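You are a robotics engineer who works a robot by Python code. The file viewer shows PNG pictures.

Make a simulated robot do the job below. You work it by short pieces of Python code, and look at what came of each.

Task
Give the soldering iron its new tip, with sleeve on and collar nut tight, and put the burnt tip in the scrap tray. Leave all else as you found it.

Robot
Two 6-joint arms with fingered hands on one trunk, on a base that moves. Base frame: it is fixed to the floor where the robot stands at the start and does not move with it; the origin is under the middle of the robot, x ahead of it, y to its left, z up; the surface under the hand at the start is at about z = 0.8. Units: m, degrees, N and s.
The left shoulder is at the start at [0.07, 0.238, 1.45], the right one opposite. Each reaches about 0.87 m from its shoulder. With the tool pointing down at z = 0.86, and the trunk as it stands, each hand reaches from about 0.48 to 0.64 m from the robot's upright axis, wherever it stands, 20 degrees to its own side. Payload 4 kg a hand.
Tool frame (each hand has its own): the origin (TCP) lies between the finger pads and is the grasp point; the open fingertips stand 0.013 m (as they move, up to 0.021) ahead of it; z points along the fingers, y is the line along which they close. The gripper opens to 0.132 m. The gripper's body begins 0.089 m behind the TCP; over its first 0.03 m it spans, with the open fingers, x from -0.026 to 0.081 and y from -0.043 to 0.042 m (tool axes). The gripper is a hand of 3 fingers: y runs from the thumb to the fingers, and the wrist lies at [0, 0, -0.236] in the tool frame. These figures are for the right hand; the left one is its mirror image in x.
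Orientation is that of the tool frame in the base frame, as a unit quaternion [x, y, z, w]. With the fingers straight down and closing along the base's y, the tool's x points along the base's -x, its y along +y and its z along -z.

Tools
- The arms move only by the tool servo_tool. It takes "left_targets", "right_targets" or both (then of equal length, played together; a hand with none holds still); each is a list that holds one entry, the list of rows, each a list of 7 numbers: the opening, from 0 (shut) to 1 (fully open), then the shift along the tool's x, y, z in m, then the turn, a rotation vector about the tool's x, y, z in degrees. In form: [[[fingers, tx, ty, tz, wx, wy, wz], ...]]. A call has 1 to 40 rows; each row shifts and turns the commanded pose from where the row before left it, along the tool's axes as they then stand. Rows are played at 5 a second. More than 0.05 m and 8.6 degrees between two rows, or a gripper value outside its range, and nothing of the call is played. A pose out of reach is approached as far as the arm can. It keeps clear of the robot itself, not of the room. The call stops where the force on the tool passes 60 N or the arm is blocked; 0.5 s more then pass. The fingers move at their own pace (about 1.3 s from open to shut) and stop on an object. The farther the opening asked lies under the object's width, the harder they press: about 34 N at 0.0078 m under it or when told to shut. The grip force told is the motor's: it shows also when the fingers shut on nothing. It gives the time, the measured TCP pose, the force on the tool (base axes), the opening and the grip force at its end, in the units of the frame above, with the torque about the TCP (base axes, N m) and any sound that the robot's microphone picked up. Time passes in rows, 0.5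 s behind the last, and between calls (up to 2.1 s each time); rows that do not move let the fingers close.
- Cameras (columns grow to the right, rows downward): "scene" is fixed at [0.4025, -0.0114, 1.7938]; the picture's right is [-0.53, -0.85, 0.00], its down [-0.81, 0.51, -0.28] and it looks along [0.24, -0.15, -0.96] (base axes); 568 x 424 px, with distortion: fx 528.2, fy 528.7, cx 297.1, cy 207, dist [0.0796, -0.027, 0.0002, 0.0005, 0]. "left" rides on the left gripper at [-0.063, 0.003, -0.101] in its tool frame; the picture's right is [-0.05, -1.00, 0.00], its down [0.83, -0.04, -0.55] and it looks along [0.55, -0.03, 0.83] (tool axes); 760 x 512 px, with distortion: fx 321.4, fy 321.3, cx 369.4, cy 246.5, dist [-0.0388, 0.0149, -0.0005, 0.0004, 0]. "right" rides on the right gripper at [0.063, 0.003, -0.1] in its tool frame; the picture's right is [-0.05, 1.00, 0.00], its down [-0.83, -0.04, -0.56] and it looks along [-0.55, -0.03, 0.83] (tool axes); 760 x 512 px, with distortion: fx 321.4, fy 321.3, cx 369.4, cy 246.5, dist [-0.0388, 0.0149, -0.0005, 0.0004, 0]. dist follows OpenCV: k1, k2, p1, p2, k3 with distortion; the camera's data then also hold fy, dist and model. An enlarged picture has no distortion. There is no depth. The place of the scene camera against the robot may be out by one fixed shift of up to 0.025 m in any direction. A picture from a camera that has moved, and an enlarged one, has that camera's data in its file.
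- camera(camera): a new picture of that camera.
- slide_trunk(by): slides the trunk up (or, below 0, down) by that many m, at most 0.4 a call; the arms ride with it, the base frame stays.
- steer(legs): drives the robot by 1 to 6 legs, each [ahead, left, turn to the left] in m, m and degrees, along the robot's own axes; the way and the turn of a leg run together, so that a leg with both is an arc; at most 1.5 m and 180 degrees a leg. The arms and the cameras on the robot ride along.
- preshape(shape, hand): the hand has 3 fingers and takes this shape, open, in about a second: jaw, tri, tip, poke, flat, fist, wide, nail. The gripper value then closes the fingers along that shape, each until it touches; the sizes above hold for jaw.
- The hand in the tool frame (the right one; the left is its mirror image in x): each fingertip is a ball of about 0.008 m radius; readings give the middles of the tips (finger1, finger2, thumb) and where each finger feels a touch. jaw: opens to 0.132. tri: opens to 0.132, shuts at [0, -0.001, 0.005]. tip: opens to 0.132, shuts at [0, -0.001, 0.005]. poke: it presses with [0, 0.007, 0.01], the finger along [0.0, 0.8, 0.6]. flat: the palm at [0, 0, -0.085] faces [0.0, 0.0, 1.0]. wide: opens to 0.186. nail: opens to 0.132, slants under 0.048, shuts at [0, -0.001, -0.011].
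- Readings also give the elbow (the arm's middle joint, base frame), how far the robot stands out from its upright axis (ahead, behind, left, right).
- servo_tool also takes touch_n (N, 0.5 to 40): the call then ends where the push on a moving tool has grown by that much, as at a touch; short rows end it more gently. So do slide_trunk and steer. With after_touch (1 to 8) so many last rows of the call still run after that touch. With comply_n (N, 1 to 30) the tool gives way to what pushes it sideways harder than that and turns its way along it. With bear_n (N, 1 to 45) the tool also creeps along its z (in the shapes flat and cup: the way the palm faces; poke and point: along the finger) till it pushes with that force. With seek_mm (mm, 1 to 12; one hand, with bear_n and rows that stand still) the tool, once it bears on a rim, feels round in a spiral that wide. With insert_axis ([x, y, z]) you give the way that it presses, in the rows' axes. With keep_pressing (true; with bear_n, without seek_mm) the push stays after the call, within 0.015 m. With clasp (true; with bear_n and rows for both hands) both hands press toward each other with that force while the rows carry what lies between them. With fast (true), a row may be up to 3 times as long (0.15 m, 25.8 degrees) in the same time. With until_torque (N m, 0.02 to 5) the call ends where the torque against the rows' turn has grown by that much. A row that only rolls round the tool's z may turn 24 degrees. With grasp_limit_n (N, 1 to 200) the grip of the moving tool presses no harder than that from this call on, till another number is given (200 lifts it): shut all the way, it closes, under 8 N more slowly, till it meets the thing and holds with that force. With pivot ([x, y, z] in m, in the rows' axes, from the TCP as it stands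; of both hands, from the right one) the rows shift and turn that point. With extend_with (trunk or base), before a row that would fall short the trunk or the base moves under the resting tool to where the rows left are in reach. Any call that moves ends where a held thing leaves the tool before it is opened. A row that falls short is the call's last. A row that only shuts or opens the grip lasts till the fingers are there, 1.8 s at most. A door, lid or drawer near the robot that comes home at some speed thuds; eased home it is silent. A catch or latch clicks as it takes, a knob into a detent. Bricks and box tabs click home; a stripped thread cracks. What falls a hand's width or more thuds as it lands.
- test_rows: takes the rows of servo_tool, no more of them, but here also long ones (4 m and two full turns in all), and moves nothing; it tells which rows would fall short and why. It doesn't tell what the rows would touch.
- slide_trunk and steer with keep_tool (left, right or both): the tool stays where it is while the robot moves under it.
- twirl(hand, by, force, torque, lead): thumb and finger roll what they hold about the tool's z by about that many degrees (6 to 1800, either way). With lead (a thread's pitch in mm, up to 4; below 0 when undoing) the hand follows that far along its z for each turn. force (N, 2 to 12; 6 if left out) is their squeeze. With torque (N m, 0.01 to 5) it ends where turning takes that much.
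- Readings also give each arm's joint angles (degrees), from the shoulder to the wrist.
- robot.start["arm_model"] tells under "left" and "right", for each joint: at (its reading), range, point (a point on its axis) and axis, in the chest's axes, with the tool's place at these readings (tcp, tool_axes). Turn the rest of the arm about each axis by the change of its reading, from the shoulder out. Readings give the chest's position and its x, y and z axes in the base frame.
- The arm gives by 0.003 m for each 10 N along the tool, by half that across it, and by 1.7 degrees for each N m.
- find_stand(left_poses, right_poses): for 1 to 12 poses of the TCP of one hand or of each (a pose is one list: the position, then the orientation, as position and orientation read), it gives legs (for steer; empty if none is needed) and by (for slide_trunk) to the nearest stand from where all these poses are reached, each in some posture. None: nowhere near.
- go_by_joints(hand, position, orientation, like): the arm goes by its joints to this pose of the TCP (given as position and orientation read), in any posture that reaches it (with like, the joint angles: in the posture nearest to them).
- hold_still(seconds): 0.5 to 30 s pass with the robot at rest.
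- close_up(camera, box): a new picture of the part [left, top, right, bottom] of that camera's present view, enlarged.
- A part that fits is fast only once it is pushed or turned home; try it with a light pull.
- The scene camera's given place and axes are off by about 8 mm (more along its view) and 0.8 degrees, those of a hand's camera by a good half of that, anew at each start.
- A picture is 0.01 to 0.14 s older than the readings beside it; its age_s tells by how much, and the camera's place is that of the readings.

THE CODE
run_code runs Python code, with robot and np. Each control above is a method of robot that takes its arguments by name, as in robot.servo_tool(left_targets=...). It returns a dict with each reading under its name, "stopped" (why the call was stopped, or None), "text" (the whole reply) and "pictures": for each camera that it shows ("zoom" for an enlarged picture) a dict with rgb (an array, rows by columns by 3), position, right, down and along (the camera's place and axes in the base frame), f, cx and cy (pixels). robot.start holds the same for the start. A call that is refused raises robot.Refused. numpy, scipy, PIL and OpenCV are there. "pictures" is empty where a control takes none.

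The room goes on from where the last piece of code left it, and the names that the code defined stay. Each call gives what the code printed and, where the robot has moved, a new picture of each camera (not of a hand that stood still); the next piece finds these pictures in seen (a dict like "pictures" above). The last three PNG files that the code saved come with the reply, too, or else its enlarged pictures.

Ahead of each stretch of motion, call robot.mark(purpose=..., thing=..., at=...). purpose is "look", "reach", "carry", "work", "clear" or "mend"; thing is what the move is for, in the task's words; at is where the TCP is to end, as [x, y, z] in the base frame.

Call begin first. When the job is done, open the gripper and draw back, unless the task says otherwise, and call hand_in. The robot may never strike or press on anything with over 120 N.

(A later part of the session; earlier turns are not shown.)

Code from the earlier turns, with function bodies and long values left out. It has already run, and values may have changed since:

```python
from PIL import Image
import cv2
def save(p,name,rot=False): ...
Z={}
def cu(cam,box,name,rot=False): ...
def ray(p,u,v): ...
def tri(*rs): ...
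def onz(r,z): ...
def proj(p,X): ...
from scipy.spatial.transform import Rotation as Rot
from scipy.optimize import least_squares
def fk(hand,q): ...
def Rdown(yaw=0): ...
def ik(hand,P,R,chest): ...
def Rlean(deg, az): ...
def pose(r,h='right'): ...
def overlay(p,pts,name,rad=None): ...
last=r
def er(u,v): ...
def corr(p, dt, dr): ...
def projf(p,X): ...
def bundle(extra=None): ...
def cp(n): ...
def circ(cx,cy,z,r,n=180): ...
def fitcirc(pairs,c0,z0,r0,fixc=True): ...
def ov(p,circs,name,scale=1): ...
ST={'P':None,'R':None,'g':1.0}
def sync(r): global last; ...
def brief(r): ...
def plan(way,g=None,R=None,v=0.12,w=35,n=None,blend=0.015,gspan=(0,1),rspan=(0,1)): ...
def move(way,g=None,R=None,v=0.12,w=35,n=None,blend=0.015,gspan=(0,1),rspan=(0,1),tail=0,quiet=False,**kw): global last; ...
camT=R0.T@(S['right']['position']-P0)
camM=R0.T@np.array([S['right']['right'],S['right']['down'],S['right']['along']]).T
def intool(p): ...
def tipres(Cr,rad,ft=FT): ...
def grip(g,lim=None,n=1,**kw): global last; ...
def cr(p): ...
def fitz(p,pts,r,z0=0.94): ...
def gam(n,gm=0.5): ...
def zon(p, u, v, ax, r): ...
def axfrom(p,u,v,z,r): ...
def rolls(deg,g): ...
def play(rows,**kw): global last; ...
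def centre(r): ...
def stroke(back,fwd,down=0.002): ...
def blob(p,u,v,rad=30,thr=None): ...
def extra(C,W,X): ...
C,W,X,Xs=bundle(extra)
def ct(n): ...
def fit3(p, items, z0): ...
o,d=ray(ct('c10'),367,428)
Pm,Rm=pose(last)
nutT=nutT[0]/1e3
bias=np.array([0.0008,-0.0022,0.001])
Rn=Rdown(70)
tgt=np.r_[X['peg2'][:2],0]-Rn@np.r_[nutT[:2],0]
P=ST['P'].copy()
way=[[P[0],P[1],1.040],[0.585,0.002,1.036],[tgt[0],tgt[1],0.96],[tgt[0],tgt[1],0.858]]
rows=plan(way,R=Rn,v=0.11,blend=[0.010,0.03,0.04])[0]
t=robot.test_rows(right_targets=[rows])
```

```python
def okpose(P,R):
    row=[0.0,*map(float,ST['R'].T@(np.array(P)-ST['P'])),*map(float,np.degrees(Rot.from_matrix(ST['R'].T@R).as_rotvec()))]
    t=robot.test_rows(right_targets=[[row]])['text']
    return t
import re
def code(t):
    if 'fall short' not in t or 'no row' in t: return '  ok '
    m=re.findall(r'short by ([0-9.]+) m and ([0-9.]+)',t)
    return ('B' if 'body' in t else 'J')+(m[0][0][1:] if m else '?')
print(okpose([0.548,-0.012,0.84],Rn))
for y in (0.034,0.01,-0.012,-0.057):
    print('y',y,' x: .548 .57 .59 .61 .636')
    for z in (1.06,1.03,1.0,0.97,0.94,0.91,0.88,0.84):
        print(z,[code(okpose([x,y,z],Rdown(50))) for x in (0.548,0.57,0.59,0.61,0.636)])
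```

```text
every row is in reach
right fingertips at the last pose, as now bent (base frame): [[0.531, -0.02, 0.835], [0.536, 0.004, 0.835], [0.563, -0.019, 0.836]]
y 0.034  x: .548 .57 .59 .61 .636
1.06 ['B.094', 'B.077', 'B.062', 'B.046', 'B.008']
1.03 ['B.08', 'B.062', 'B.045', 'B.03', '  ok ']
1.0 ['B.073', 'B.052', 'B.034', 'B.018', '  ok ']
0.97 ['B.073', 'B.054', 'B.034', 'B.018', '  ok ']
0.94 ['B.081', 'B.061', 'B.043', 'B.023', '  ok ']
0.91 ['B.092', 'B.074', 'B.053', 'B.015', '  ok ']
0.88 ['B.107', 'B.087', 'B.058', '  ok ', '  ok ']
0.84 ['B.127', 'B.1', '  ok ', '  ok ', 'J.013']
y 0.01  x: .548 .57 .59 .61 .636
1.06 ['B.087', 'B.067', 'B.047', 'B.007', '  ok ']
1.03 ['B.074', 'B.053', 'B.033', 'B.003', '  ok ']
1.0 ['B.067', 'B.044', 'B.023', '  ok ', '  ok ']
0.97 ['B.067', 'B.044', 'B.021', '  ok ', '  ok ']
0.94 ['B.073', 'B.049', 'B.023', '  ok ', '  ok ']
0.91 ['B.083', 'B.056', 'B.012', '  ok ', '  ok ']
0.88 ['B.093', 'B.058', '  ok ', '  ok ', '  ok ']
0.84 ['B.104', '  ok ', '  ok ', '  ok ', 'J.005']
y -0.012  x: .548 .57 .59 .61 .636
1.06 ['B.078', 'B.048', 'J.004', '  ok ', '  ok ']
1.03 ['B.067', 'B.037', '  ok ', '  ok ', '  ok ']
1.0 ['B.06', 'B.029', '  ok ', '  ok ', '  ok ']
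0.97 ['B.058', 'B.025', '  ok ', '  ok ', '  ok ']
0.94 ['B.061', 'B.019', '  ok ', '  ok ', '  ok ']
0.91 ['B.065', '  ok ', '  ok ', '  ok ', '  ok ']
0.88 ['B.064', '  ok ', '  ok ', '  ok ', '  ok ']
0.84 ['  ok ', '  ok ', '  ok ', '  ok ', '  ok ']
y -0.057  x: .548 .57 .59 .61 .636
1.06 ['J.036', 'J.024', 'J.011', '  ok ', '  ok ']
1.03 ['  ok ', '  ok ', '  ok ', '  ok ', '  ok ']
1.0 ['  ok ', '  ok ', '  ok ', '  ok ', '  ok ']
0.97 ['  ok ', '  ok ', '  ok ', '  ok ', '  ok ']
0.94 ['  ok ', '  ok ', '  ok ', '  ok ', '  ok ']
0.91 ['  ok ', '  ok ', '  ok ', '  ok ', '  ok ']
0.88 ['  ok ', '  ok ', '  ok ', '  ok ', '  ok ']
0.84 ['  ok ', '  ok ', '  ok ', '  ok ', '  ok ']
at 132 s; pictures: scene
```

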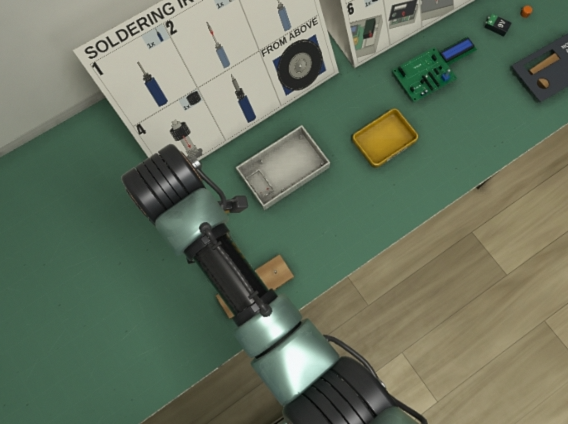

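```python
ch=np.array([0.0534,0.1516,1.4482])
for P,tag in [((.636,.034,1.03),'ok'),((.636,.034,1.06),'B8'),((.61,.01,1.0),'ok'),((.61,.01,1.03),'B3'),((.59,-.012,1.03),'ok'),((.57,-.012,.94),'B19'),((.57,-.012,.91),'ok'),((.548,-.012,.84),'ok'),((.548,-.012,.88),'B64'),((.59,.034,.84),'ok'),((.548,-.057,1.0),'ok'),((.59,-.012,1.06),'J4')]:
    print(P,tag,*ik('right',np.array(P),Rdown(50),ch))
poses=[((.636,.019,.93),Rdown(50)),((.636,.019,1.055),Rdown(50)),((.547,.034,.835),Rdown(50)),((.547,.034,.93),Rdown(50)),((.58,.03,1.02),Rdown(50)),((.549,-.057,.83),Rdown(50)),((.6,-.01,1.045),Rdown(50)),((.645,-.375,.835),Rlean(35,-30))]
out=[]
for hd in (12,16,20):
 for bx in (0.0,0.025,0.05):
  for by in (0.12,0.15,0.18):
    for dz in (0,):
        Rb=Rot.from_euler('z',hd,degrees=True).as_matrix(); mg=[]
        for P,R in poses:
            x,e=ik('right',Rb.T@(np.array(P)-[bx,by,0]),Rb.T@R,np.array([0.004,0,1.448+dz]))
            m=min(x[1]+12,x[4]+114,x[2]-18) if e<0.002 else -100*e-10
            mg.append(m)
        out.append((float(min(mg)),hd,bx,by,dz,np.round(mg)))
out.sort(key=lambda t:-t[0])
for o in out[:12]: print(o)
```

```text
(0.636, 0.034, 1.03) ok [  36.  -15.   68.  -12. -104. -134.] 0.0
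(0.636, 0.034, 1.06) B8 [  37.  -16.   71.  -13. -109. -135.] 0.0
(0.61, 0.01, 1.0) ok [  29.  -13.   74.  -12. -104. -136.] 0.0
(0.61, 0.01, 1.03) B3 [  30.  -13.   78.  -12. -108. -137.] 0.0
(0.59, -0.012, 1.03) ok [  26.  -11.   85.  -11. -111. -139.] 0.0
(0.57, -0.012, 0.94) B19 [  20.  -10.   78.  -10.  -98. -138.] 0.0
(0.57, -0.012, 0.91) ok [  20.  -10.   73.   -9.  -93. -137.] 0.0
(0.548, -0.012, 0.84) ok [  17.   -9.   63.   -8.  -81. -136.] 0.0
(0.548, -0.012, 0.88) B64 [  16.  -10.   73.   -9.  -89. -137.] 0.0
(0.59, 0.034, 0.84) ok [  29.  -12.   44.  -11.  -74. -131.] 0.0
(0.548, -0.057, 1.0) ok [  17.   -5.   93.   -5. -111. -140.] 0.0
(0.59, -0.012, 1.06) J4 [  28.  -12.   88.  -12. -116. -139.] 0.0
(2.0, 20, 0.0, 0.18, 0, array([22.,  2., 23., 15.,  2., 34.,  2.,  5.]))
(1.0, 12, 0.0, 0.12, 0, array([11.,  5.,  8.,  6.,  4., 18.,  1., 18.]))
(1.0, 12, 0.0, 0.15, 0, array([14.,  4., 11., 10.,  3., 21.,  1.,  7.]))
(0.0, 16, 0.0, 0.12, 0, array([16.,  3., 11., 11.,  2., 22.,  0., 23.]))
(0.0, 16, 0.0, 0.15, 0, array([19.,  2., 15., 15.,  2., 26.,  0., 14.]))
(0.0, 20, 0.0, 0.15, 0, array([22.,  1., 19., 15.,  2., 30.,  0., 19.]))
(0.0, 20, 0.025, 0.18, 0, array([19.,  0., 23., 14.,  1., 35.,  1., 20.]))
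(-1.0, 12, 0.025, 0.12, 0, array([11.,  2.,  7.,  5.,  2., 17., -1., 29.]))
(-1.0, 12, 0.025, 0.15, 0, array([14.,  1., 10.,  9.,  1., 21., -1., 22.]))
(-1.0, 12, 0.025, 0.18, 0, array([17.,  1., 14., 14.,  1., 25., -1., 12.]))
(-1.0, 16, 0.025, 0.18, 0, array([20.,  0., 18., 14.,  0., 30., -1., 17.]))
(-1.0, 20, 0.0, 0.12, 0, array([21.,  1., 16., 14.,  1., 27., -1., 27.]))
at 132 s; pictures: none, as the robot has not moved
```

```python
P=ST['P'].copy()
r=move([[P[0],P[1],1.039],[0.612,0.0,1.036]],v=0.08,blend=0.008)
r=robot.steer(legs=[[-0.035,-0.003,11]],keep_tool='right'); print(r['text']); sync(r)
nutT=np.array([-0.0035,0.0024,-0.002])
tgt=np.r_[X['peg2'][:2],0]-Rn@np.r_[nutT[:2],0]; print(tgt)
way=[[0.565,-0.012,1.01],[tgt[0],tgt[1],0.94],[tgt[0],tgt[1],0.858]]
rows=plan(way,R=Rn,v=0.11,blend=[0.03,0.04])[0]; print(len(rows)); t=robot.test_rows(right_targets=[rows]); print(t['text'])
```

```text
stopped: None
  clock: 133.7
  right_position: [0.6121, 0.0002, 1.0366]
  right_orientation: [-0.575, 0.818, 0.001, 0.001]
  right_wrist_force: [0.0, 0.7, -0.2]
  right_wrist_torque: [-0.01, 0.0, -0.01]
  right_width: 0.0155
  right_finger_force: 8.4
  right_fingertips: [[0.0119, 0.014, 0.005], [-0.0117, 0.0176, 0.0051], [0.0006, -0.016, 0.0046]]
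  right_touch: [[0.0079, 0.0099, 0.0056], [-0.0107, 0.0119, 0.0057], [-0.0015, -0.0093, 0.0034]]
  right_joint angles: [30.1, -12.0, 0.0, 79.7, -10.8, -110.0, -157.8]
  right joints allow a turn about the tool's z of: [330.0, -10.0]
  err mm [0.1 0.2 0.6] deg [ 0.16 -0.03  0.21]
clock: 136.4
left_position: [0.4905, 0.543, 1.0466]
left_orientation: [-0.095, 0.995, 0.0, -0.001]
left_wrist_force: [0.2, -0.6, -0.3]
left_wrist_torque: [-0.01, 0.0, -0.01]
left_width: 0.1318
left_finger_force: 0.1
left_shape: jaw
left_fingertips: [[-0.012, 0.0744, 0.0051], [0.0117, 0.0743, 0.005], [0.0001, -0.0748, 0.0044]]
left_joint angles: [27.0, 10.0, 0.0, 87.3, 9.8, -114.3, 89.4]
left_elbow: [0.1934, 0.4793, 1.1828]
right_position: [0.6115, -0.0021, 1.0364]
right_orientation: [-0.575, 0.818, 0.0, -0.001]
right_wrist_force: [1.1, 0.7, -0.3]
right_wrist_torque: [0.01, -0.02, -0.03]
right_width: 0.0155
right_finger_force: 8.1
right_shape: tip
right_fingertips: [[0.0119, 0.014, 0.005], [-0.0117, 0.0176, 0.0051], [0.0006, -0.016, 0.0046]]
right_touch: [[0.0068, 0.01, 0.0051], [-0.01, 0.0124, 0.0047], [-0.0024, -0.0095, 0.0045]]
right_joint angles: [29.0, 2.9, 0.0, 83.0, 2.6, -112.0, -149.5]
right_elbow: [0.3076, -0.0567, 1.185]
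trunk travel left (down, up): [-0.895, 0.045]
robot x, y, heading: [0.0141, 0.1452, 10.8]
stands out: [0.63, 0.268, 0.384, 0.335]
chest position: [0.0187, 0.1452, 1.449]
chest axes: [[0.9816, 0.1908, -0.0027], [-0.1908, 0.9816, -0.0002], [0.0027, 0.0008, 1.0]]
[ 0.54898406 -0.01559617  0.        ]
13
every row is in reach
right fingertips at the last pose, as now bent (base frame): [[0.532, -0.022, 0.853], [0.537, 0.002, 0.853], [0.564, -0.021, 0.854]]
at 136 s; pictures: scene, right, left
```

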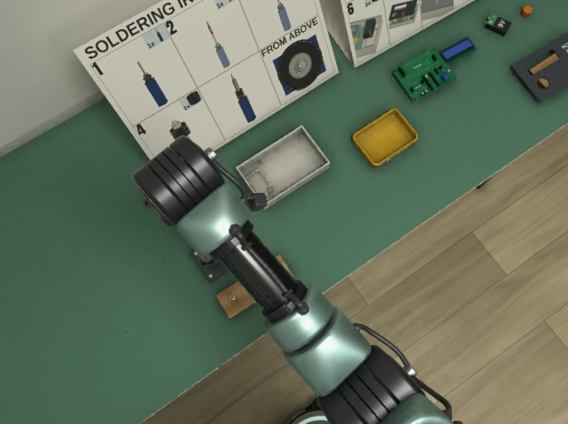

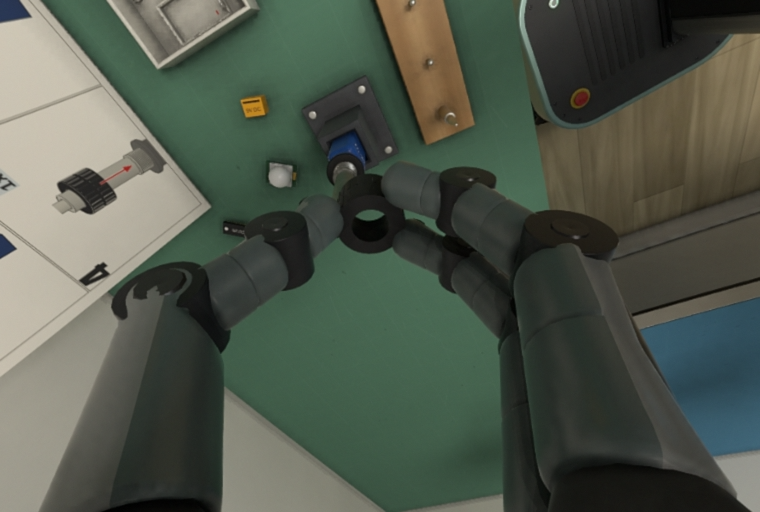

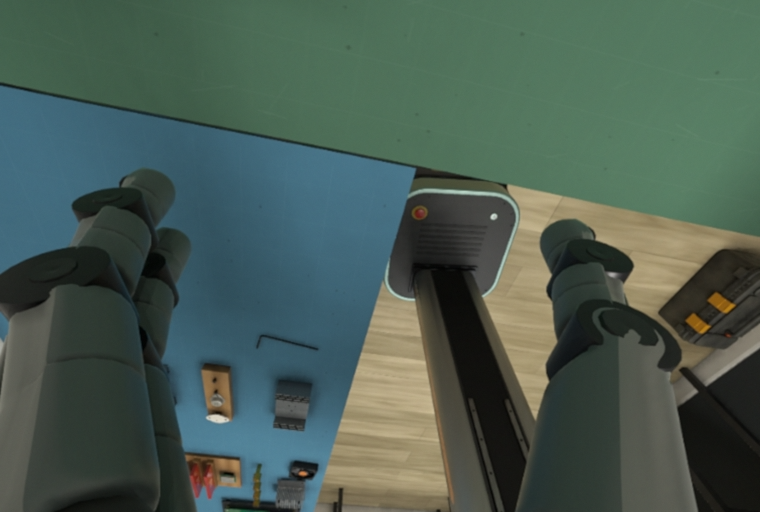

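```python
def check(keys,box,name):
    p=cr(cu('right',box,name)); im=p['rgb'].copy()
    for k in keys:
        uv=projf(p,X[k]); 
        if 15<uv[0]<745 and 15<uv[1]<495:
            bb=blob(p,*uv,22); print(k,uv.round(1),bb.round(1),((onz(ray(p,*bb),X[k][2])-X[k])*1e3).round(1))
            cv2.drawMarker(im,tuple(int(t) for t in uv.round()),(255,0,0),cv2.MARKER_CROSS,7,1)
    Image.fromarray(im).save(name+'.png')
check(['sNR','sFR','sNL','peg2','ntip'],[295,30,495,165],'chk')
r=move(way,R=Rn,v=0.11,blend=[0.03,0.04])
cu('right',[260,80,480,290],'a12')
```

```text
sNR [247.2 226.8] [257.5 222.9] [-2.7  0.2  0. ]
sFR [ 66.1 321.8] [ 77.2 317.4] [-3.2  0.1  0. ]
sNL [347.4 453.3] [356.  447.5] [-2.7 -0.6  0. ]
peg2 [505.2 125.8] [513.3 125.4] [-1.7  0.6 -0. ]
ntip [599.2 360.4] [607.3 358.5] [-1.7  0.3  0. ]
stopped: None
  clock: 139.3
  right_position: [0.548, -0.0163, 0.858]
  right_orientation: [-0.575, 0.818, 0.0, -0.001]
  right_wrist_force: [-0.6, -0.4, -0.6]
  right_wrist_torque: [0.0, -0.03, 0.03]
  right_width: 0.016
  right_finger_force: 8.3
  right_fingertips: [[0.0119, 0.014, 0.005], [-0.0117, 0.0176, 0.0051], [0.0006, -0.016, 0.0046]]
  right_touch: [[0.0074, 0.0101, 0.0052], [-0.0102, 0.0123, 0.0049], [-0.0011, -0.0098, 0.0038]]
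  right_joint angles: [14.5, 2.6, 0.0, 71.6, 2.4, -86.1, -149.9]
  right joints allow a turn about the tool's z of: [320.0, -20.0]
  err mm [-1.  -0.7  0. ] deg [-0.07  0.09  0.21]
at 139 s; pictures: scene, right, chk.png, a12.png
```

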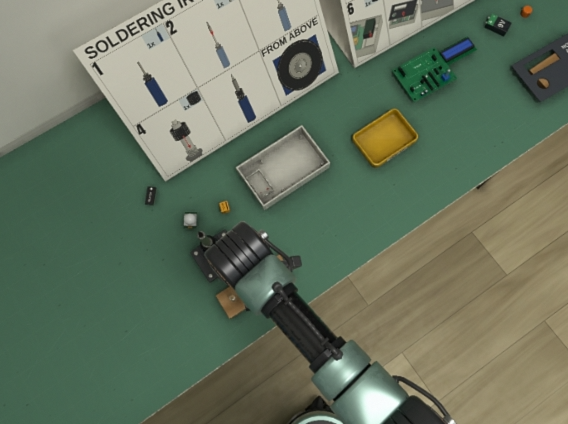

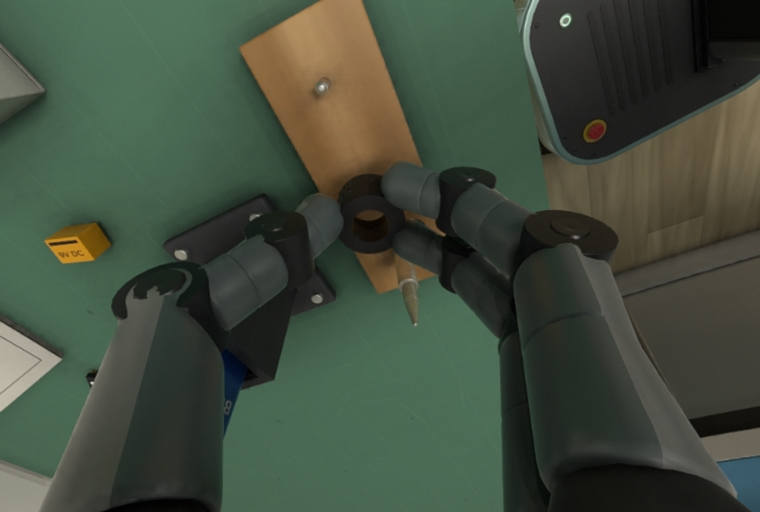

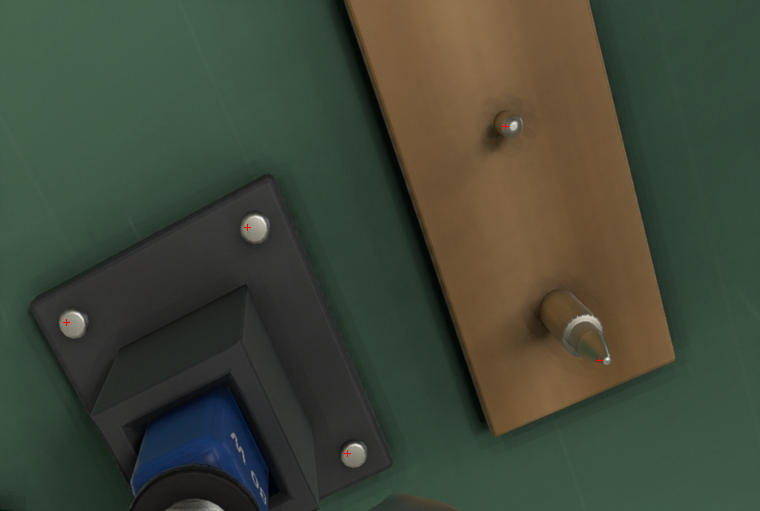

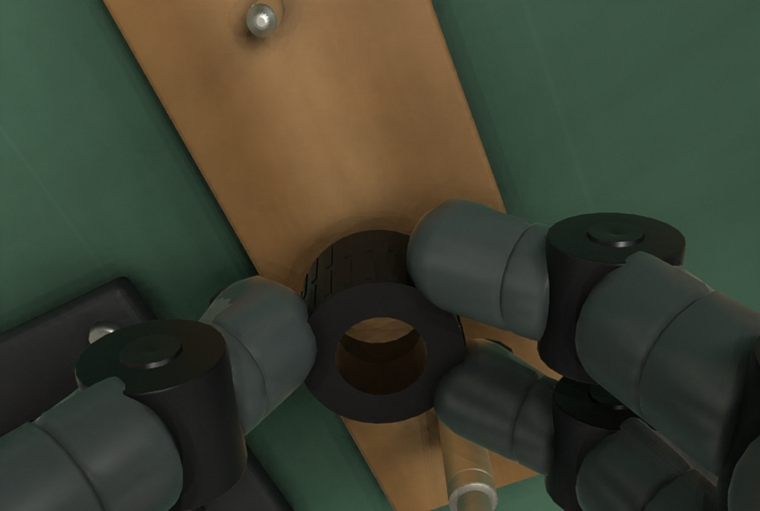

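```python
p=cr(Z['a12']); e1=onz(ray(p,262,20),X['peg3'][2])-X['peg3']; print(e1)
q=cr(cu('right',[370,255,460,335],'n12')); uv=projf(q,X['ntip']); print(uv)
print('nut',fit3(ct('a12'),[([(306,335),(330,297),(383,282),(420,290),(320,405),(383,423),(425,412)],0.0127,0),([(335,357),(348,329),(381,317),(413,328),(426,357),(350,385),(381,395),(413,384)],0.0069,0)],-0.003))
P=ST['P'].copy(); d=np.r_[e1[:2]*0.8+[0.0008,0.0005],0]
r=move([P+d+[0,0,-0.008],P+d+[0,0,-0.032]],v=0.03,blend=0.003,touch_n=2.5)
cu('right',[260,80,480,290],'a13')
```

```text
[3.24706042e-04 4.32408265e-05 4.39928333e-06]
[385.12616113 446.96783912]
nut (array([-5.3,  2.2, -1.1]), np.float64(0.67))
stopped: stopped in row 7 (right hand): the force on the tool changed by as much as was asked; the commanded pose now lies on the row's line, as far along as the tool got
  clock: 141.3
  right_position: [0.5497, -0.0145, 0.8327]
  right_orientation: [-0.575, 0.818, 0.001, -0.002]
  right_wrist_force: [-0.3, -0.3, 1.0]
  right_wrist_torque: [0.0, 0.0, 0.0]
  right_width: 0.0162
  right_finger_force: 10.1
  right_fingertips: [[0.0127, 0.014, 0.0043], [-0.0117, 0.0176, 0.0051], [0.0002, -0.0169, 0.0035]]
  right_touch: [[0.0068, 0.0099, 0.0038], [-0.0107, 0.0104, 0.005], [-0.0021, -0.0096, 0.0044]]
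  right_joint angles: [15.8, 2.4, 0.0, 65.1, 2.3, -80.9, -150.1]
  right joints allow a turn about the tool's z of: [320.0, -20.0]
  stopped in row 7 (right hand): the force on the tool changed by as much as was asked; the commanded pose now lies on the row's line, as far along as the tool got
  err mm [-0.3  0.6  6.7] deg [-0.04  0.25  0.21]
at 141 s; pictures: scene, right, n12.png, a13.png
```

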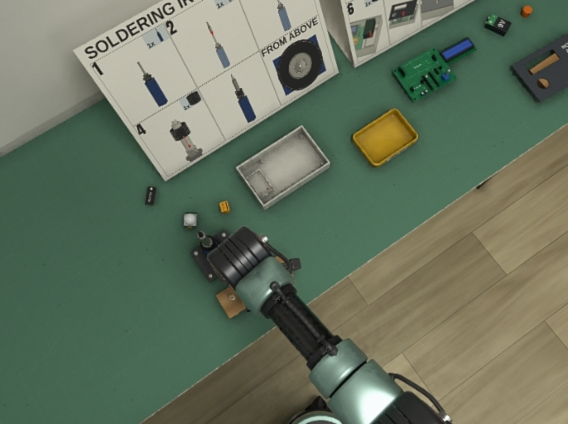

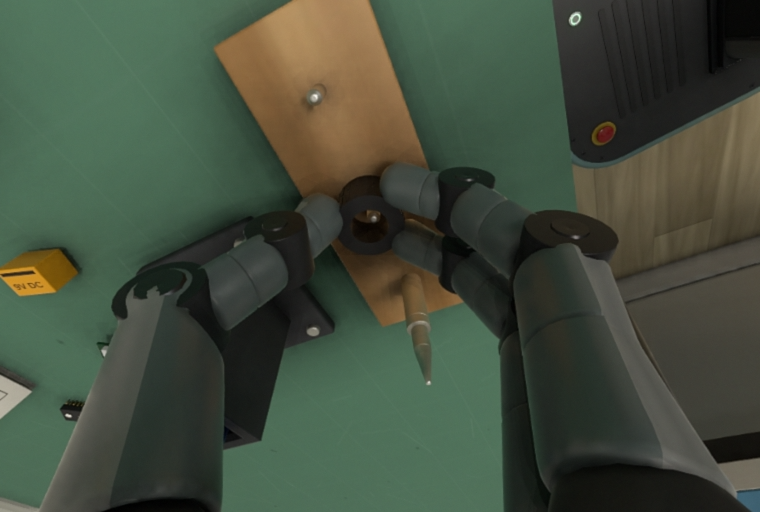

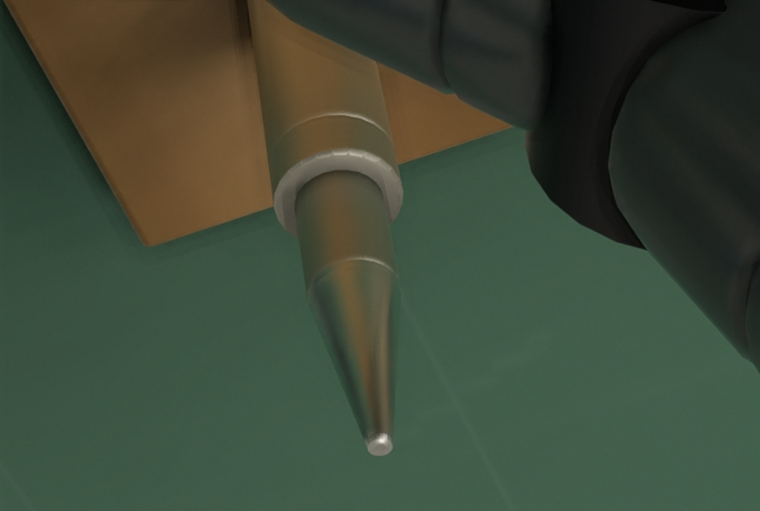

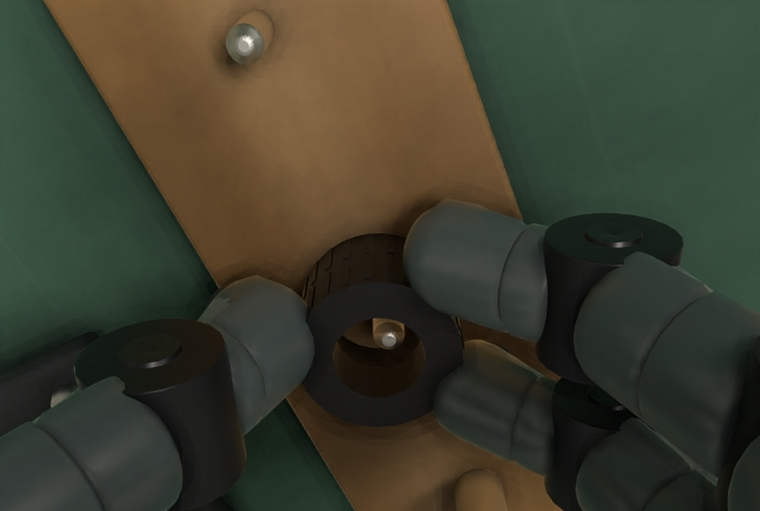

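```python
cu('right',[365,265,500,395],'n13')
NUTPARK=(pose(last)[0].copy(),Rn.copy())
robot.mark(purpose='clear',thing='collar nut',at=[0.5497,-0.0145,0.90])
r=grip(0.28)
AX=np.array([0.6359,0.0193])
def over(xy,off,z,R=None):
    R=Rn if R is None else R
    return np.r_[xy,z]-R@np.r_[off,0]
SLV=np.array([-0.0002,0.0028])
T=over(AX,SLV,0.966); print(T)
robot.mark(purpose='reach',thing='sleeve',at=[float(t) for t in T])
P=ST['P'].copy()
way=[[P[0],P[1],0.93],[0.585,0.0,1.025],[T[0],T[1],1.04],[T[0],T[1],0.968]]
rows=plan(way,g=0.24,R=Rn,v=0.12,blend=[0.04,0.03,0.014])[0]; t=robot.test_rows(right_targets=[rows])['text']; print(len(rows),t)
if 'every row' in t:
    r=move(way,g=0.24,R=Rn,v=0.12,blend=[0.04,0.03,0.014],gspan=(0.3,0.6),tail=1)
    cu('right',[280,110,460,330],'a14')
```

```text
stopped: None
  clock: 142.5
  right_position: [0.5493, -0.0144, 0.8324]
  right_orientation: [-0.575, 0.818, 0.0, -0.001]
  right_wrist_force: [0.0, -0.5, -0.1]
  right_mean force: [-0.05, 0.22, 0.52]
  right_wrist_torque: [0.0, -0.01, -0.01]
  right_width: 0.0358
  right_finger_force: 0.0
  right_fingertips: [[0.0118, 0.0262, 0.0053], [-0.0119, 0.0264, 0.005], [0.0006, -0.0277, 0.0032]]
  right_joint angles: [15.8, 2.4, 0.0, 65.1, 2.2, -80.8, -150.1]
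  right joints allow a turn about the tool's z of: [320.0, -20.0]
[0.63846274 0.01815441 0.966     ]
18 every row is in reach
right fingertips at the last pose, as now bent (base frame): [[0.61, 0.015, 0.962], [0.618, 0.038, 0.962], [0.664, 0.008, 0.964]]
stopped: None
  clock: 146.5
  right_position: [0.6378, 0.0169, 0.9673]
  right_orientation: [-0.571, 0.821, -0.001, -0.001]
  right_wrist_force: [0.0, -0.5, 0.7]
  right_wrist_torque: [0.0, 0.0, 0.0]
  right_width: 0.0323
  right_finger_force: 0.0
  right_fingertips: [[0.0123, 0.0245, 0.0048], [-0.0124, 0.0245, 0.0051], [0.0003, -0.025, 0.0045]]
  right_joint angles: [32.6, 0.7, 0.0, 64.7, 0.5, -97.2, -148.9]
  right joints allow a turn about the tool's z of: [320.0, -20.0]
  err mm [-0.7 -1.3 -0.7] deg [-0.16  0.03 -0.36]
at 147 s; pictures: scene, right, n13.png, a14.png
```

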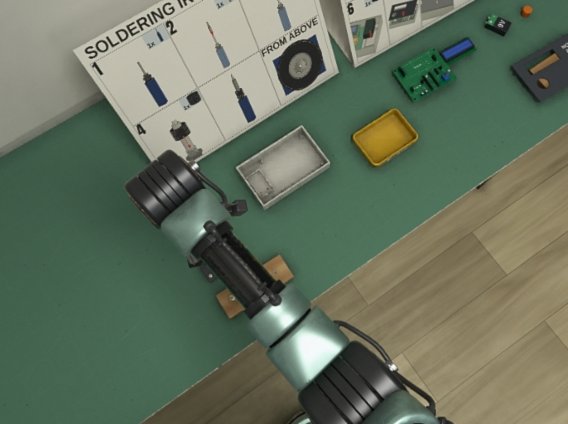

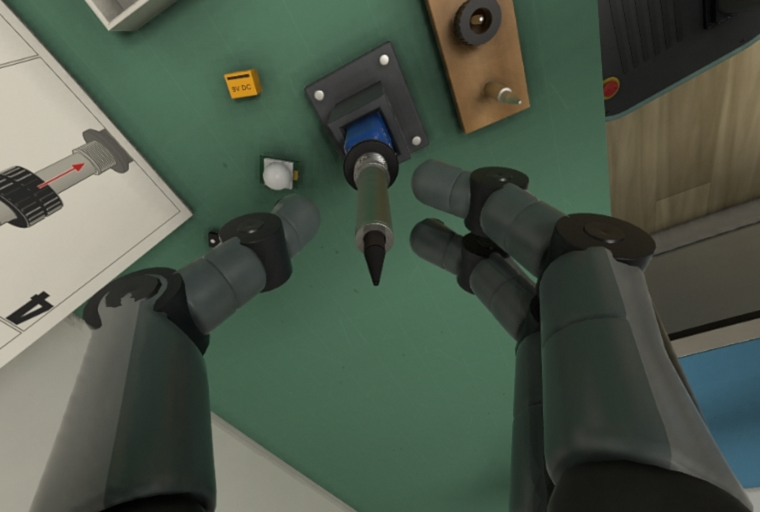

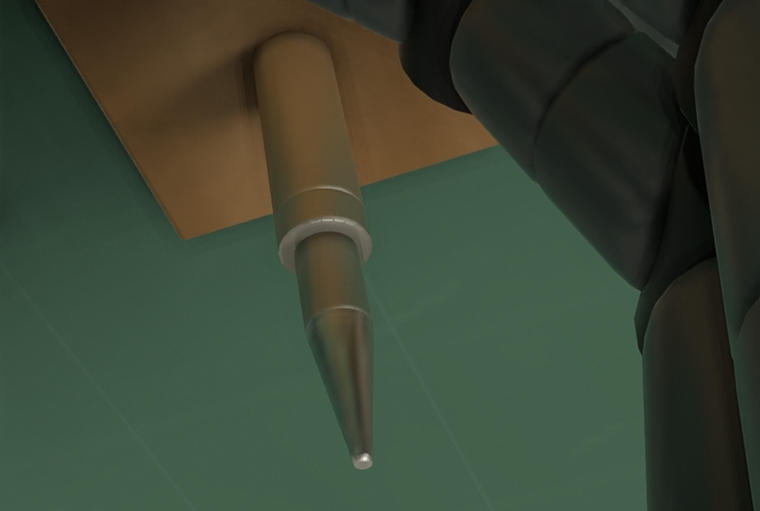

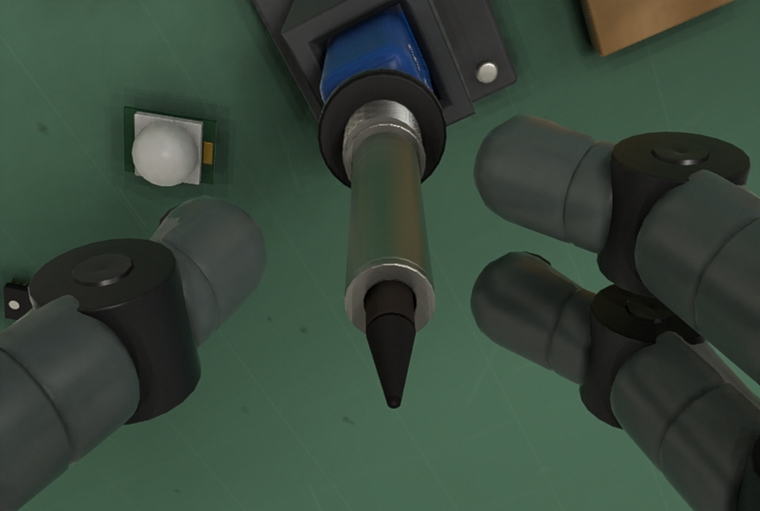

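```python
def camTCP(p):
    M=np.array([p['right'],p['down'],p['along']]).T; U,_,Vt=np.linalg.svd(M); M=U@Vt
    R=M@np.linalg.inv(camM); U,_,Vt=np.linalg.svd(R); R=U@Vt
    return p['position']-R@camT,R
def atz(n,uv,zt): 
    o,d=ray(ct(n),*uv); return o+d*(zt-o[2])/d[2]
def fitxy(n,pts,zt):
    Q=np.array([atz(n,uv,zt)[:2] for uv in pts])
    s=least_squares(lambda x:(np.linalg.norm(Q-x[:2],axis=1)-x[2])*1e3,[*Q.mean(0),0.006],x_scale=1e-3)
    return (s.x*1e3).round(2),np.abs(s.fun).max().round(2)
Pc,Rc=camTCP(Z['a14']); print(Pc)
cu('right',[335,135,415,295],'s14')
print('sleeve top',fitxy('a14',[(345,299),(358,274),(389,263),(421,273),(435,298),(358,325),(424,321)],Pc[2]-0.9838))
print('tip',atz('a14',(394,404),Pc[2]-1.0057)*1e3)
print('flange',fitxy('a14',[(319,135),(338,91),(382,74),(428,92),(446,135),(335,174),(432,172)],Pc[2]-0.922))
print('axis',Rc.T@(np.r_[AX,Pc[2]]-Pc)*1e3)
cu('right',[345,135,400,185],'s14b')
```

```text
[0.63797472 0.01541307 0.96718846]
sleeve top (array([-0.92,  3.48,  6.18]), np.float64(0.17))
tip [ -1.01087893   3.51824295 -38.51154233]
flange (array([-0.37,  3.29, 13.18]), np.float64(0.1))
axis [-2.92434049  3.29558473 -0.0063893 ]
at 147 s; pictures: s14.png, s14b.png
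```

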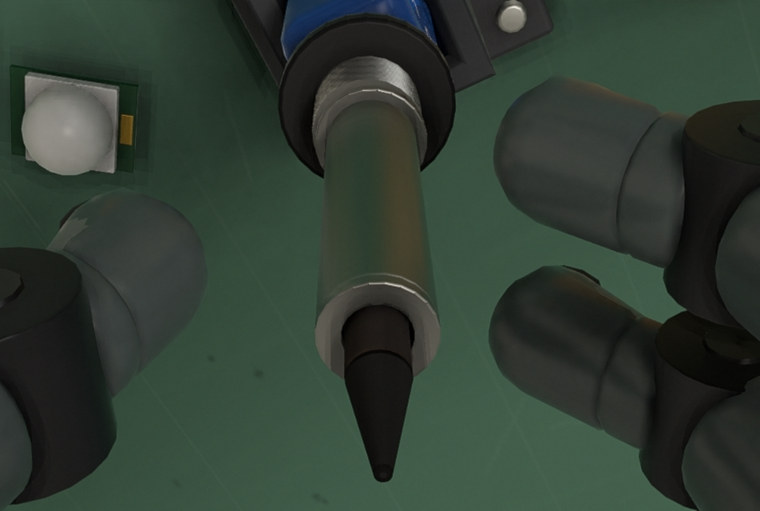

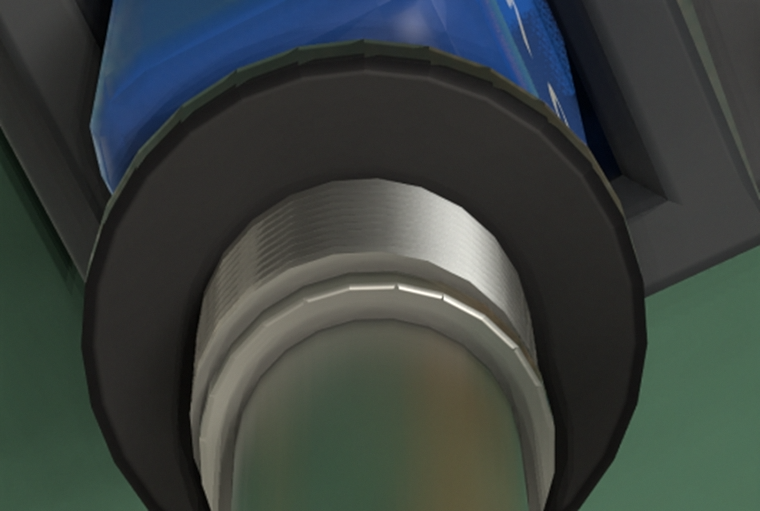

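```python
p=cr(Z['s14b']); a_=axfrom(p,370,66,0.922,0.0132); print(a_)
for nm,uv,r_ in [('stub base',(372,179),0.008),('stub top',(372,253),0.008),('sl flange bottom',(372,272),0.0074),('sl flange top',(372,287),0.0074),('tube base',(372,319),0.0062)]:
    print(nm,round(zon(p,*uv,a_,r_),4))
r=grip(0.0,lim=4,n=2)
print(centre(r))
cu('right',[335,135,415,295],'s15')
```

```text
[0.63430745 0.01727552]
stub base 0.9219
stub top 0.932
sl flange bottom 0.9327
sl flange top 0.9346
tube base 0.9352
stopped: None
  clock: 148.4
  right_position: [0.6379, 0.0167, 0.9676]
  right_orientation: [-0.571, 0.821, 0.0, -0.001]
  right_wrist_force: [-0.3, -0.8, -0.2]
  right_mean force: [0.09, 0.1, 0.24]
  right_wrist_torque: [0.0, -0.04, 0.02]
  right_width: 0.0005
  right_finger_force: 2.8
  right_fingertips: [[0.0125, 0.008, 0.0047], [-0.0119, 0.0112, 0.0054], [-0.0003, -0.0097, 0.0046]]
  right_touch: [[0.005, 0.0067, 0.0053], [-0.0061, 0.0078, 0.0062], [-0.0016, -0.002, 0.0047]]
  right_joint angles: [32.6, 0.7, 0.0, 64.8, 0.5, -97.2, -148.9]
  right joints allow a turn about the tool's z of: [320.0, -20.0]
(array([-0.00044934,  0.00388625]), np.float64(0.01358706984410172))
at 149 s; pictures: scene, right, s15.png
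```

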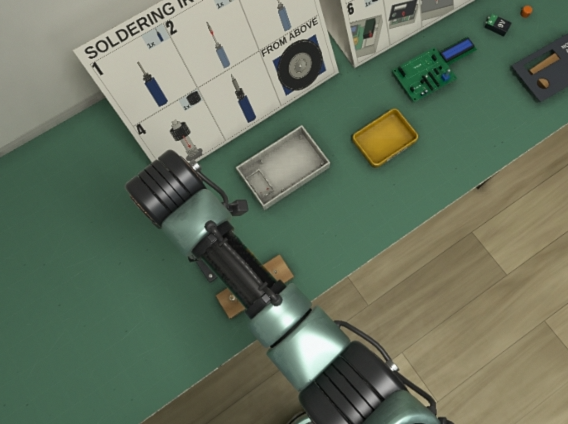

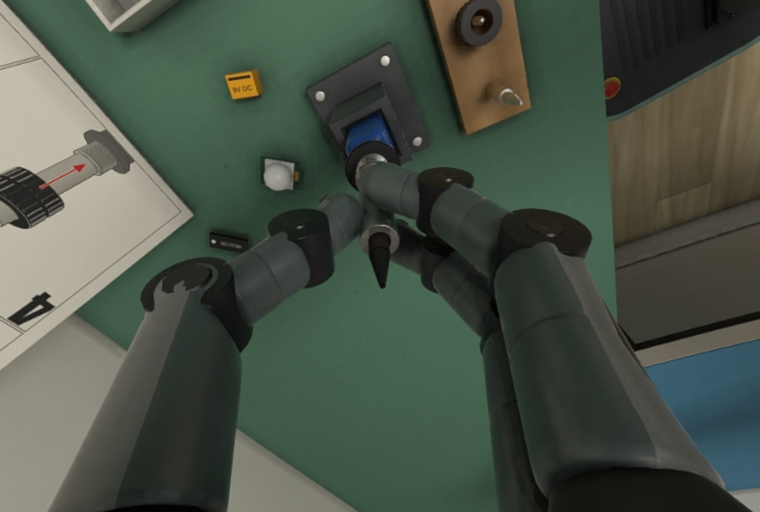

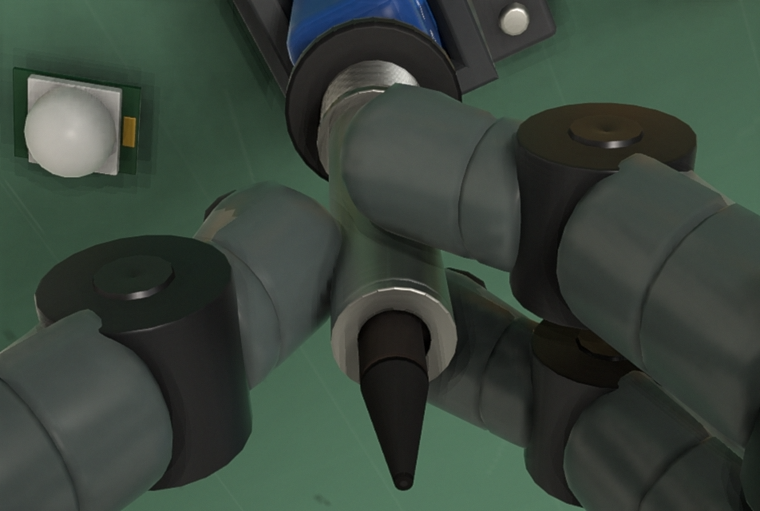

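```python
Pc,Rc=camTCP(Z['s15']); print(Pc)
print('sleeve top',fitxy('s15',[(331,338),(349,303),(394,288),(439,302),(457,337),(350,375),(441,372)],Pc[2]-0.9838))
T3=over(X['peg3'][:2],[-0.0005,0.0042],0.852)
robot.mark(purpose='carry',thing='sleeve',at=[float(t) for t in T3])
P=ST['P'].copy(); d=Rn@np.array([-0.0003,-0.0011,0])
r=move([P+d+[0,0,0.004],P+d+[0,0,0.018]],v=0.03,blend=0.002,tail=2)
cu('right',[335,135,415,295],'s16')
```

```text
[0.63797044 0.01522586 0.96751897]
sleeve top (array([-2.13,  5.16,  6.38]), np.float64(0.13))
stopped: None
  clock: 149.8
  right_position: [0.6388, 0.0183, 0.986]
  right_orientation: [-0.571, 0.821, -0.001, 0.0]
  right_wrist_force: [-0.6, -0.9, -1.1]
  right_mean force: [-0.17, -0.02, 0.23]
  right_wrist_torque: [0.01, 0.0, 0.0]
  right_width: 0.001
  right_finger_force: 3.4
  right_fingertips: [[0.0121, 0.0071, 0.0046], [-0.0118, 0.0108, 0.0048], [-0.0003, -0.0097, 0.0046]]
  right_touch: [[0.0052, 0.0063, 0.0051], [-0.0069, 0.007, 0.0049], [-0.0009, -0.0019, 0.0045]]
  right_joint angles: [33.0, 0.7, 0.0, 67.4, 0.5, -100.2, -148.9]
  right joints allow a turn about the tool's z of: [320.0, -20.0]
  err mm [-0.8  0.2  0. ] deg [-0.09 -0.07 -0.36]
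at 150 s; pictures: scene, right, s16.png
```

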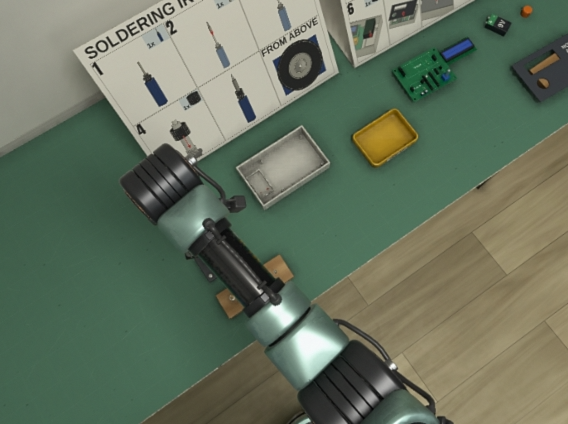

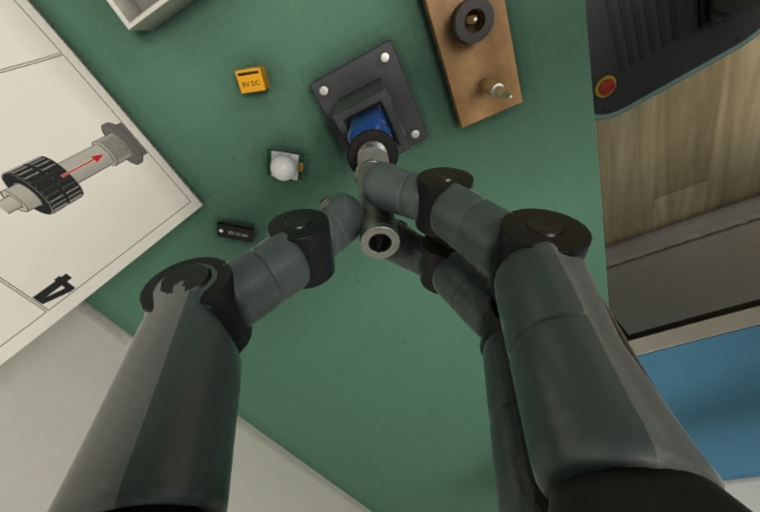

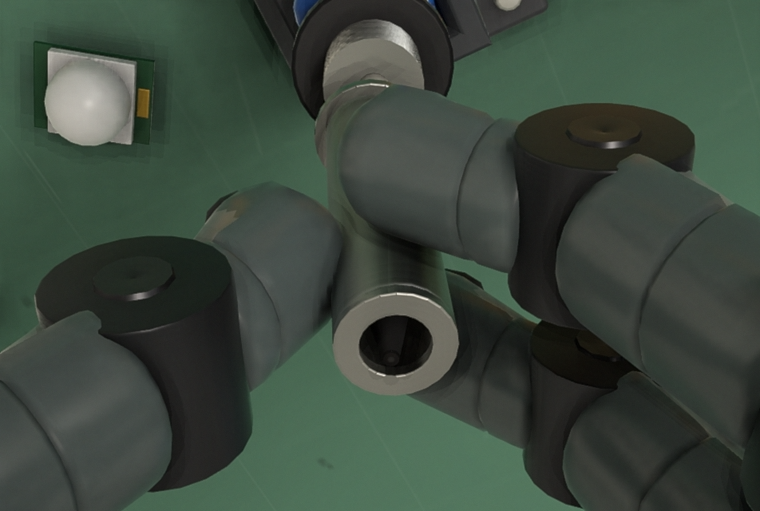

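```python
P=ST['P'].copy()
T3=over(X['peg3'][:2],[-0.0003,0.0035],0.876)+[0.0007,0.0008,0]
way=[[P[0],P[1],1.056],[0.60,-0.02,1.045],[T3[0],T3[1],0.96],list(T3)]
bl=[0.008,0.025,0.04]
rows=plan(way,R=Rn,v=0.09,blend=bl)[0]; t=robot.test_rows(right_targets=[rows])['text']; print(len(rows),t)
if 'every row' in t:
    r=move(way,R=Rn,v=0.09,blend=bl,tail=1)
    cu('right',[335,125,415,275],'s17')
```

```text
23 every row is in reach
right fingertips at the last pose, as now bent (base frame): [[0.542, -0.066, 0.87], [0.547, -0.043, 0.87], [0.561, -0.06, 0.871]]
stopped: None
  clock: 154.8
  right_position: [0.5525, -0.0583, 0.875]
  right_orientation: [-0.571, 0.821, -0.002, 0.004]
  right_wrist_force: [0.1, 0.2, -0.4]
  right_wrist_torque: [-0.01, 0.02, 0.05]
  right_width: 0.0009
  right_finger_force: 4.3
  right_fingertips: [[0.0121, 0.0071, 0.0046], [-0.0118, 0.0108, 0.0048], [-0.0003, -0.0097, 0.0046]]
  right_touch: [[0.0048, 0.0064, 0.0051], [-0.0073, 0.007, 0.0055], [-0.002, -0.0024, 0.0037]]
  right_joint angles: [12.9, 8.5, 0.0, 76.2, 8.3, -88.6, -150.6]
  right joints allow a turn about the tool's z of: [320.0, -20.0]
  err mm [ 0.  -0.9 -1. ] deg [ 0.08 -0.51 -0.36]
at 155 s; pictures: scene, right, s17.png
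```

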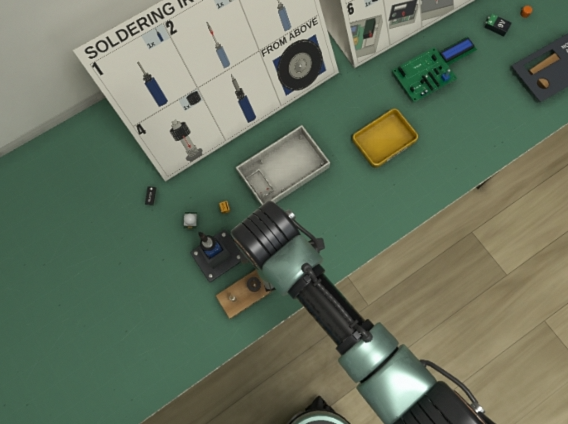

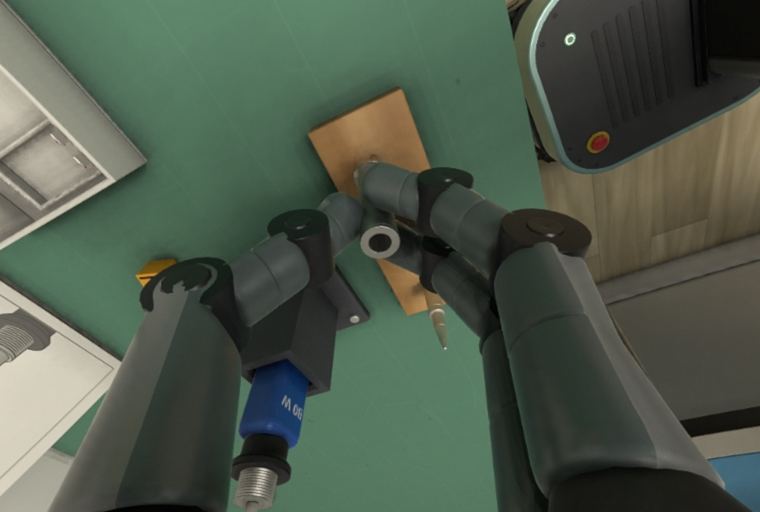

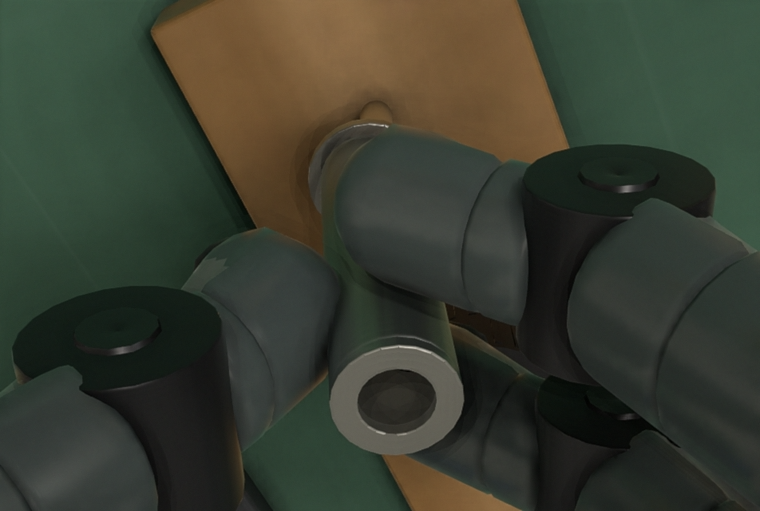

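```python
cu('right',[340,140,410,190],'s17b')
Pc,Rc=camTCP(Z['s17']); print(Pc)
def fitxyr(n,pts,zt,r_):
    Q=np.array([atz(n,uv,zt)[:2] for uv in pts]); c0=Q.mean(0)+[-r_*0.5,0]
    s=least_squares(lambda x:(np.linalg.norm(Q-x[:2],axis=1)-r_)*1e3,c0,x_scale=1e-3)
    return (s.x*1e3).round(2),np.abs(s.fun).max().round(2)
print('flange',fitxyr('s17',[(309,176),(320,145),(345,128),(372,123),(318,208)],0.033,0.0074))
print('peg base',fitxyr('s17',[(360,116),(365,105),(375,101),(386,105),(392,117)],Pc[2]-0.817,0.0026))
print('peg3 model',Rc.T@(X['peg3']-Pc)*1e3)
print('sleeve top',fitxy('s17',[(329,402),(350,360),(397,346),(445,361),(465,400),(352,441),(397,455),(445,440)],-0.0163))
p=cr(Z['s17']); print('corner wFR', onz(ray(p,152,33),0.817))
cu('right',[215,400,315,512],'h17')
```

```text
[ 0.55361433 -0.05824251  0.87491552]
flange (array([0.23, 2.86]), np.float64(0.16))
peg base (array([-0.38,  4.82]), np.float64(0.18))
peg3 model [ 0.52776481  5.59021857 44.27602306]
sleeve top (array([-2.69,  5.34,  6.46]), np.float64(0.17))
corner wFR [ 0.5747 -0.0806  0.817 ]
at 155 s; pictures: s17b.png, h17.png
```

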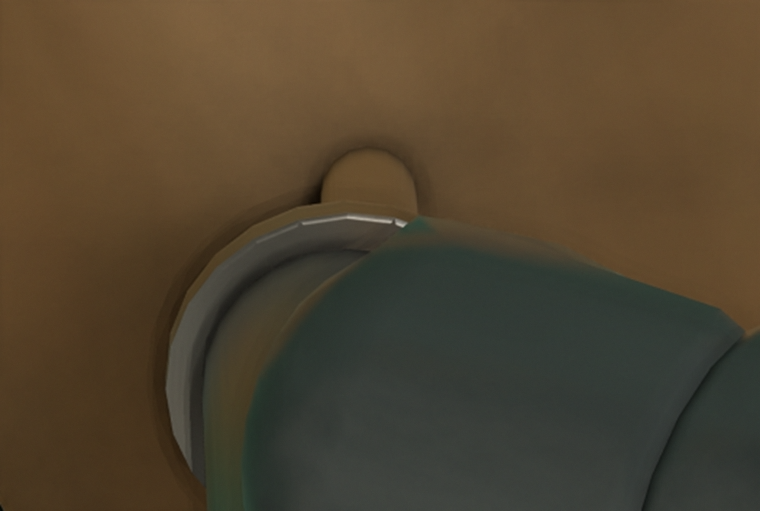

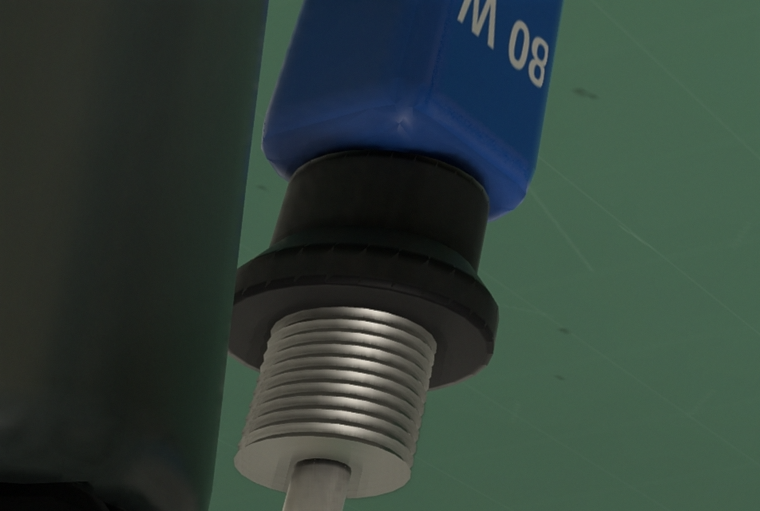

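```python
P=ST['P'].copy(); d=Rn@np.array([-0.0004,0.0021,0])
r=move([P+d+[0,0,-0.005],P+d+[0,0,-0.029]],v=0.03,blend=0.002,touch_n=2.0)
cu('right',[335,125,415,275],'s18')
```

```text
stopped: stopped in row 7 (right hand): the force on the tool changed by as much as was asked; the commanded pose now lies on the row's line, as far along as the tool got
  clock: 156.8
  right_position: [0.5501, -0.0567, 0.8524]
  right_orientation: [-0.571, 0.821, -0.003, 0.004]
  right_wrist_force: [0.3, -0.1, -0.4]
  right_wrist_torque: [0.0, 0.01, 0.02]
  right_width: 0.0011
  right_finger_force: 5.0
  right_fingertips: [[0.0121, 0.0071, 0.0046], [-0.0118, 0.0108, 0.0048], [-0.0003, -0.0097, 0.0046]]
  right_touch: [[0.0052, 0.0051, 0.0049], [-0.0073, 0.0059, 0.0052], [-0.0011, -0.002, 0.0037]]
  right_joint angles: [13.2, 7.9, 0.0, 71.9, 7.7, -84.5, -151.0]
  right joints allow a turn about the tool's z of: [320.0, -20.0]
  stopped in row 7 (right hand): the force on the tool changed by as much as was asked; the commanded pose now lies on the row's line, as far along as the tool got
  err mm [-0.5 -0.4  5.4] deg [-0.02 -0.57 -0.36]
at 157 s; pictures: scene, right, s18.png
```

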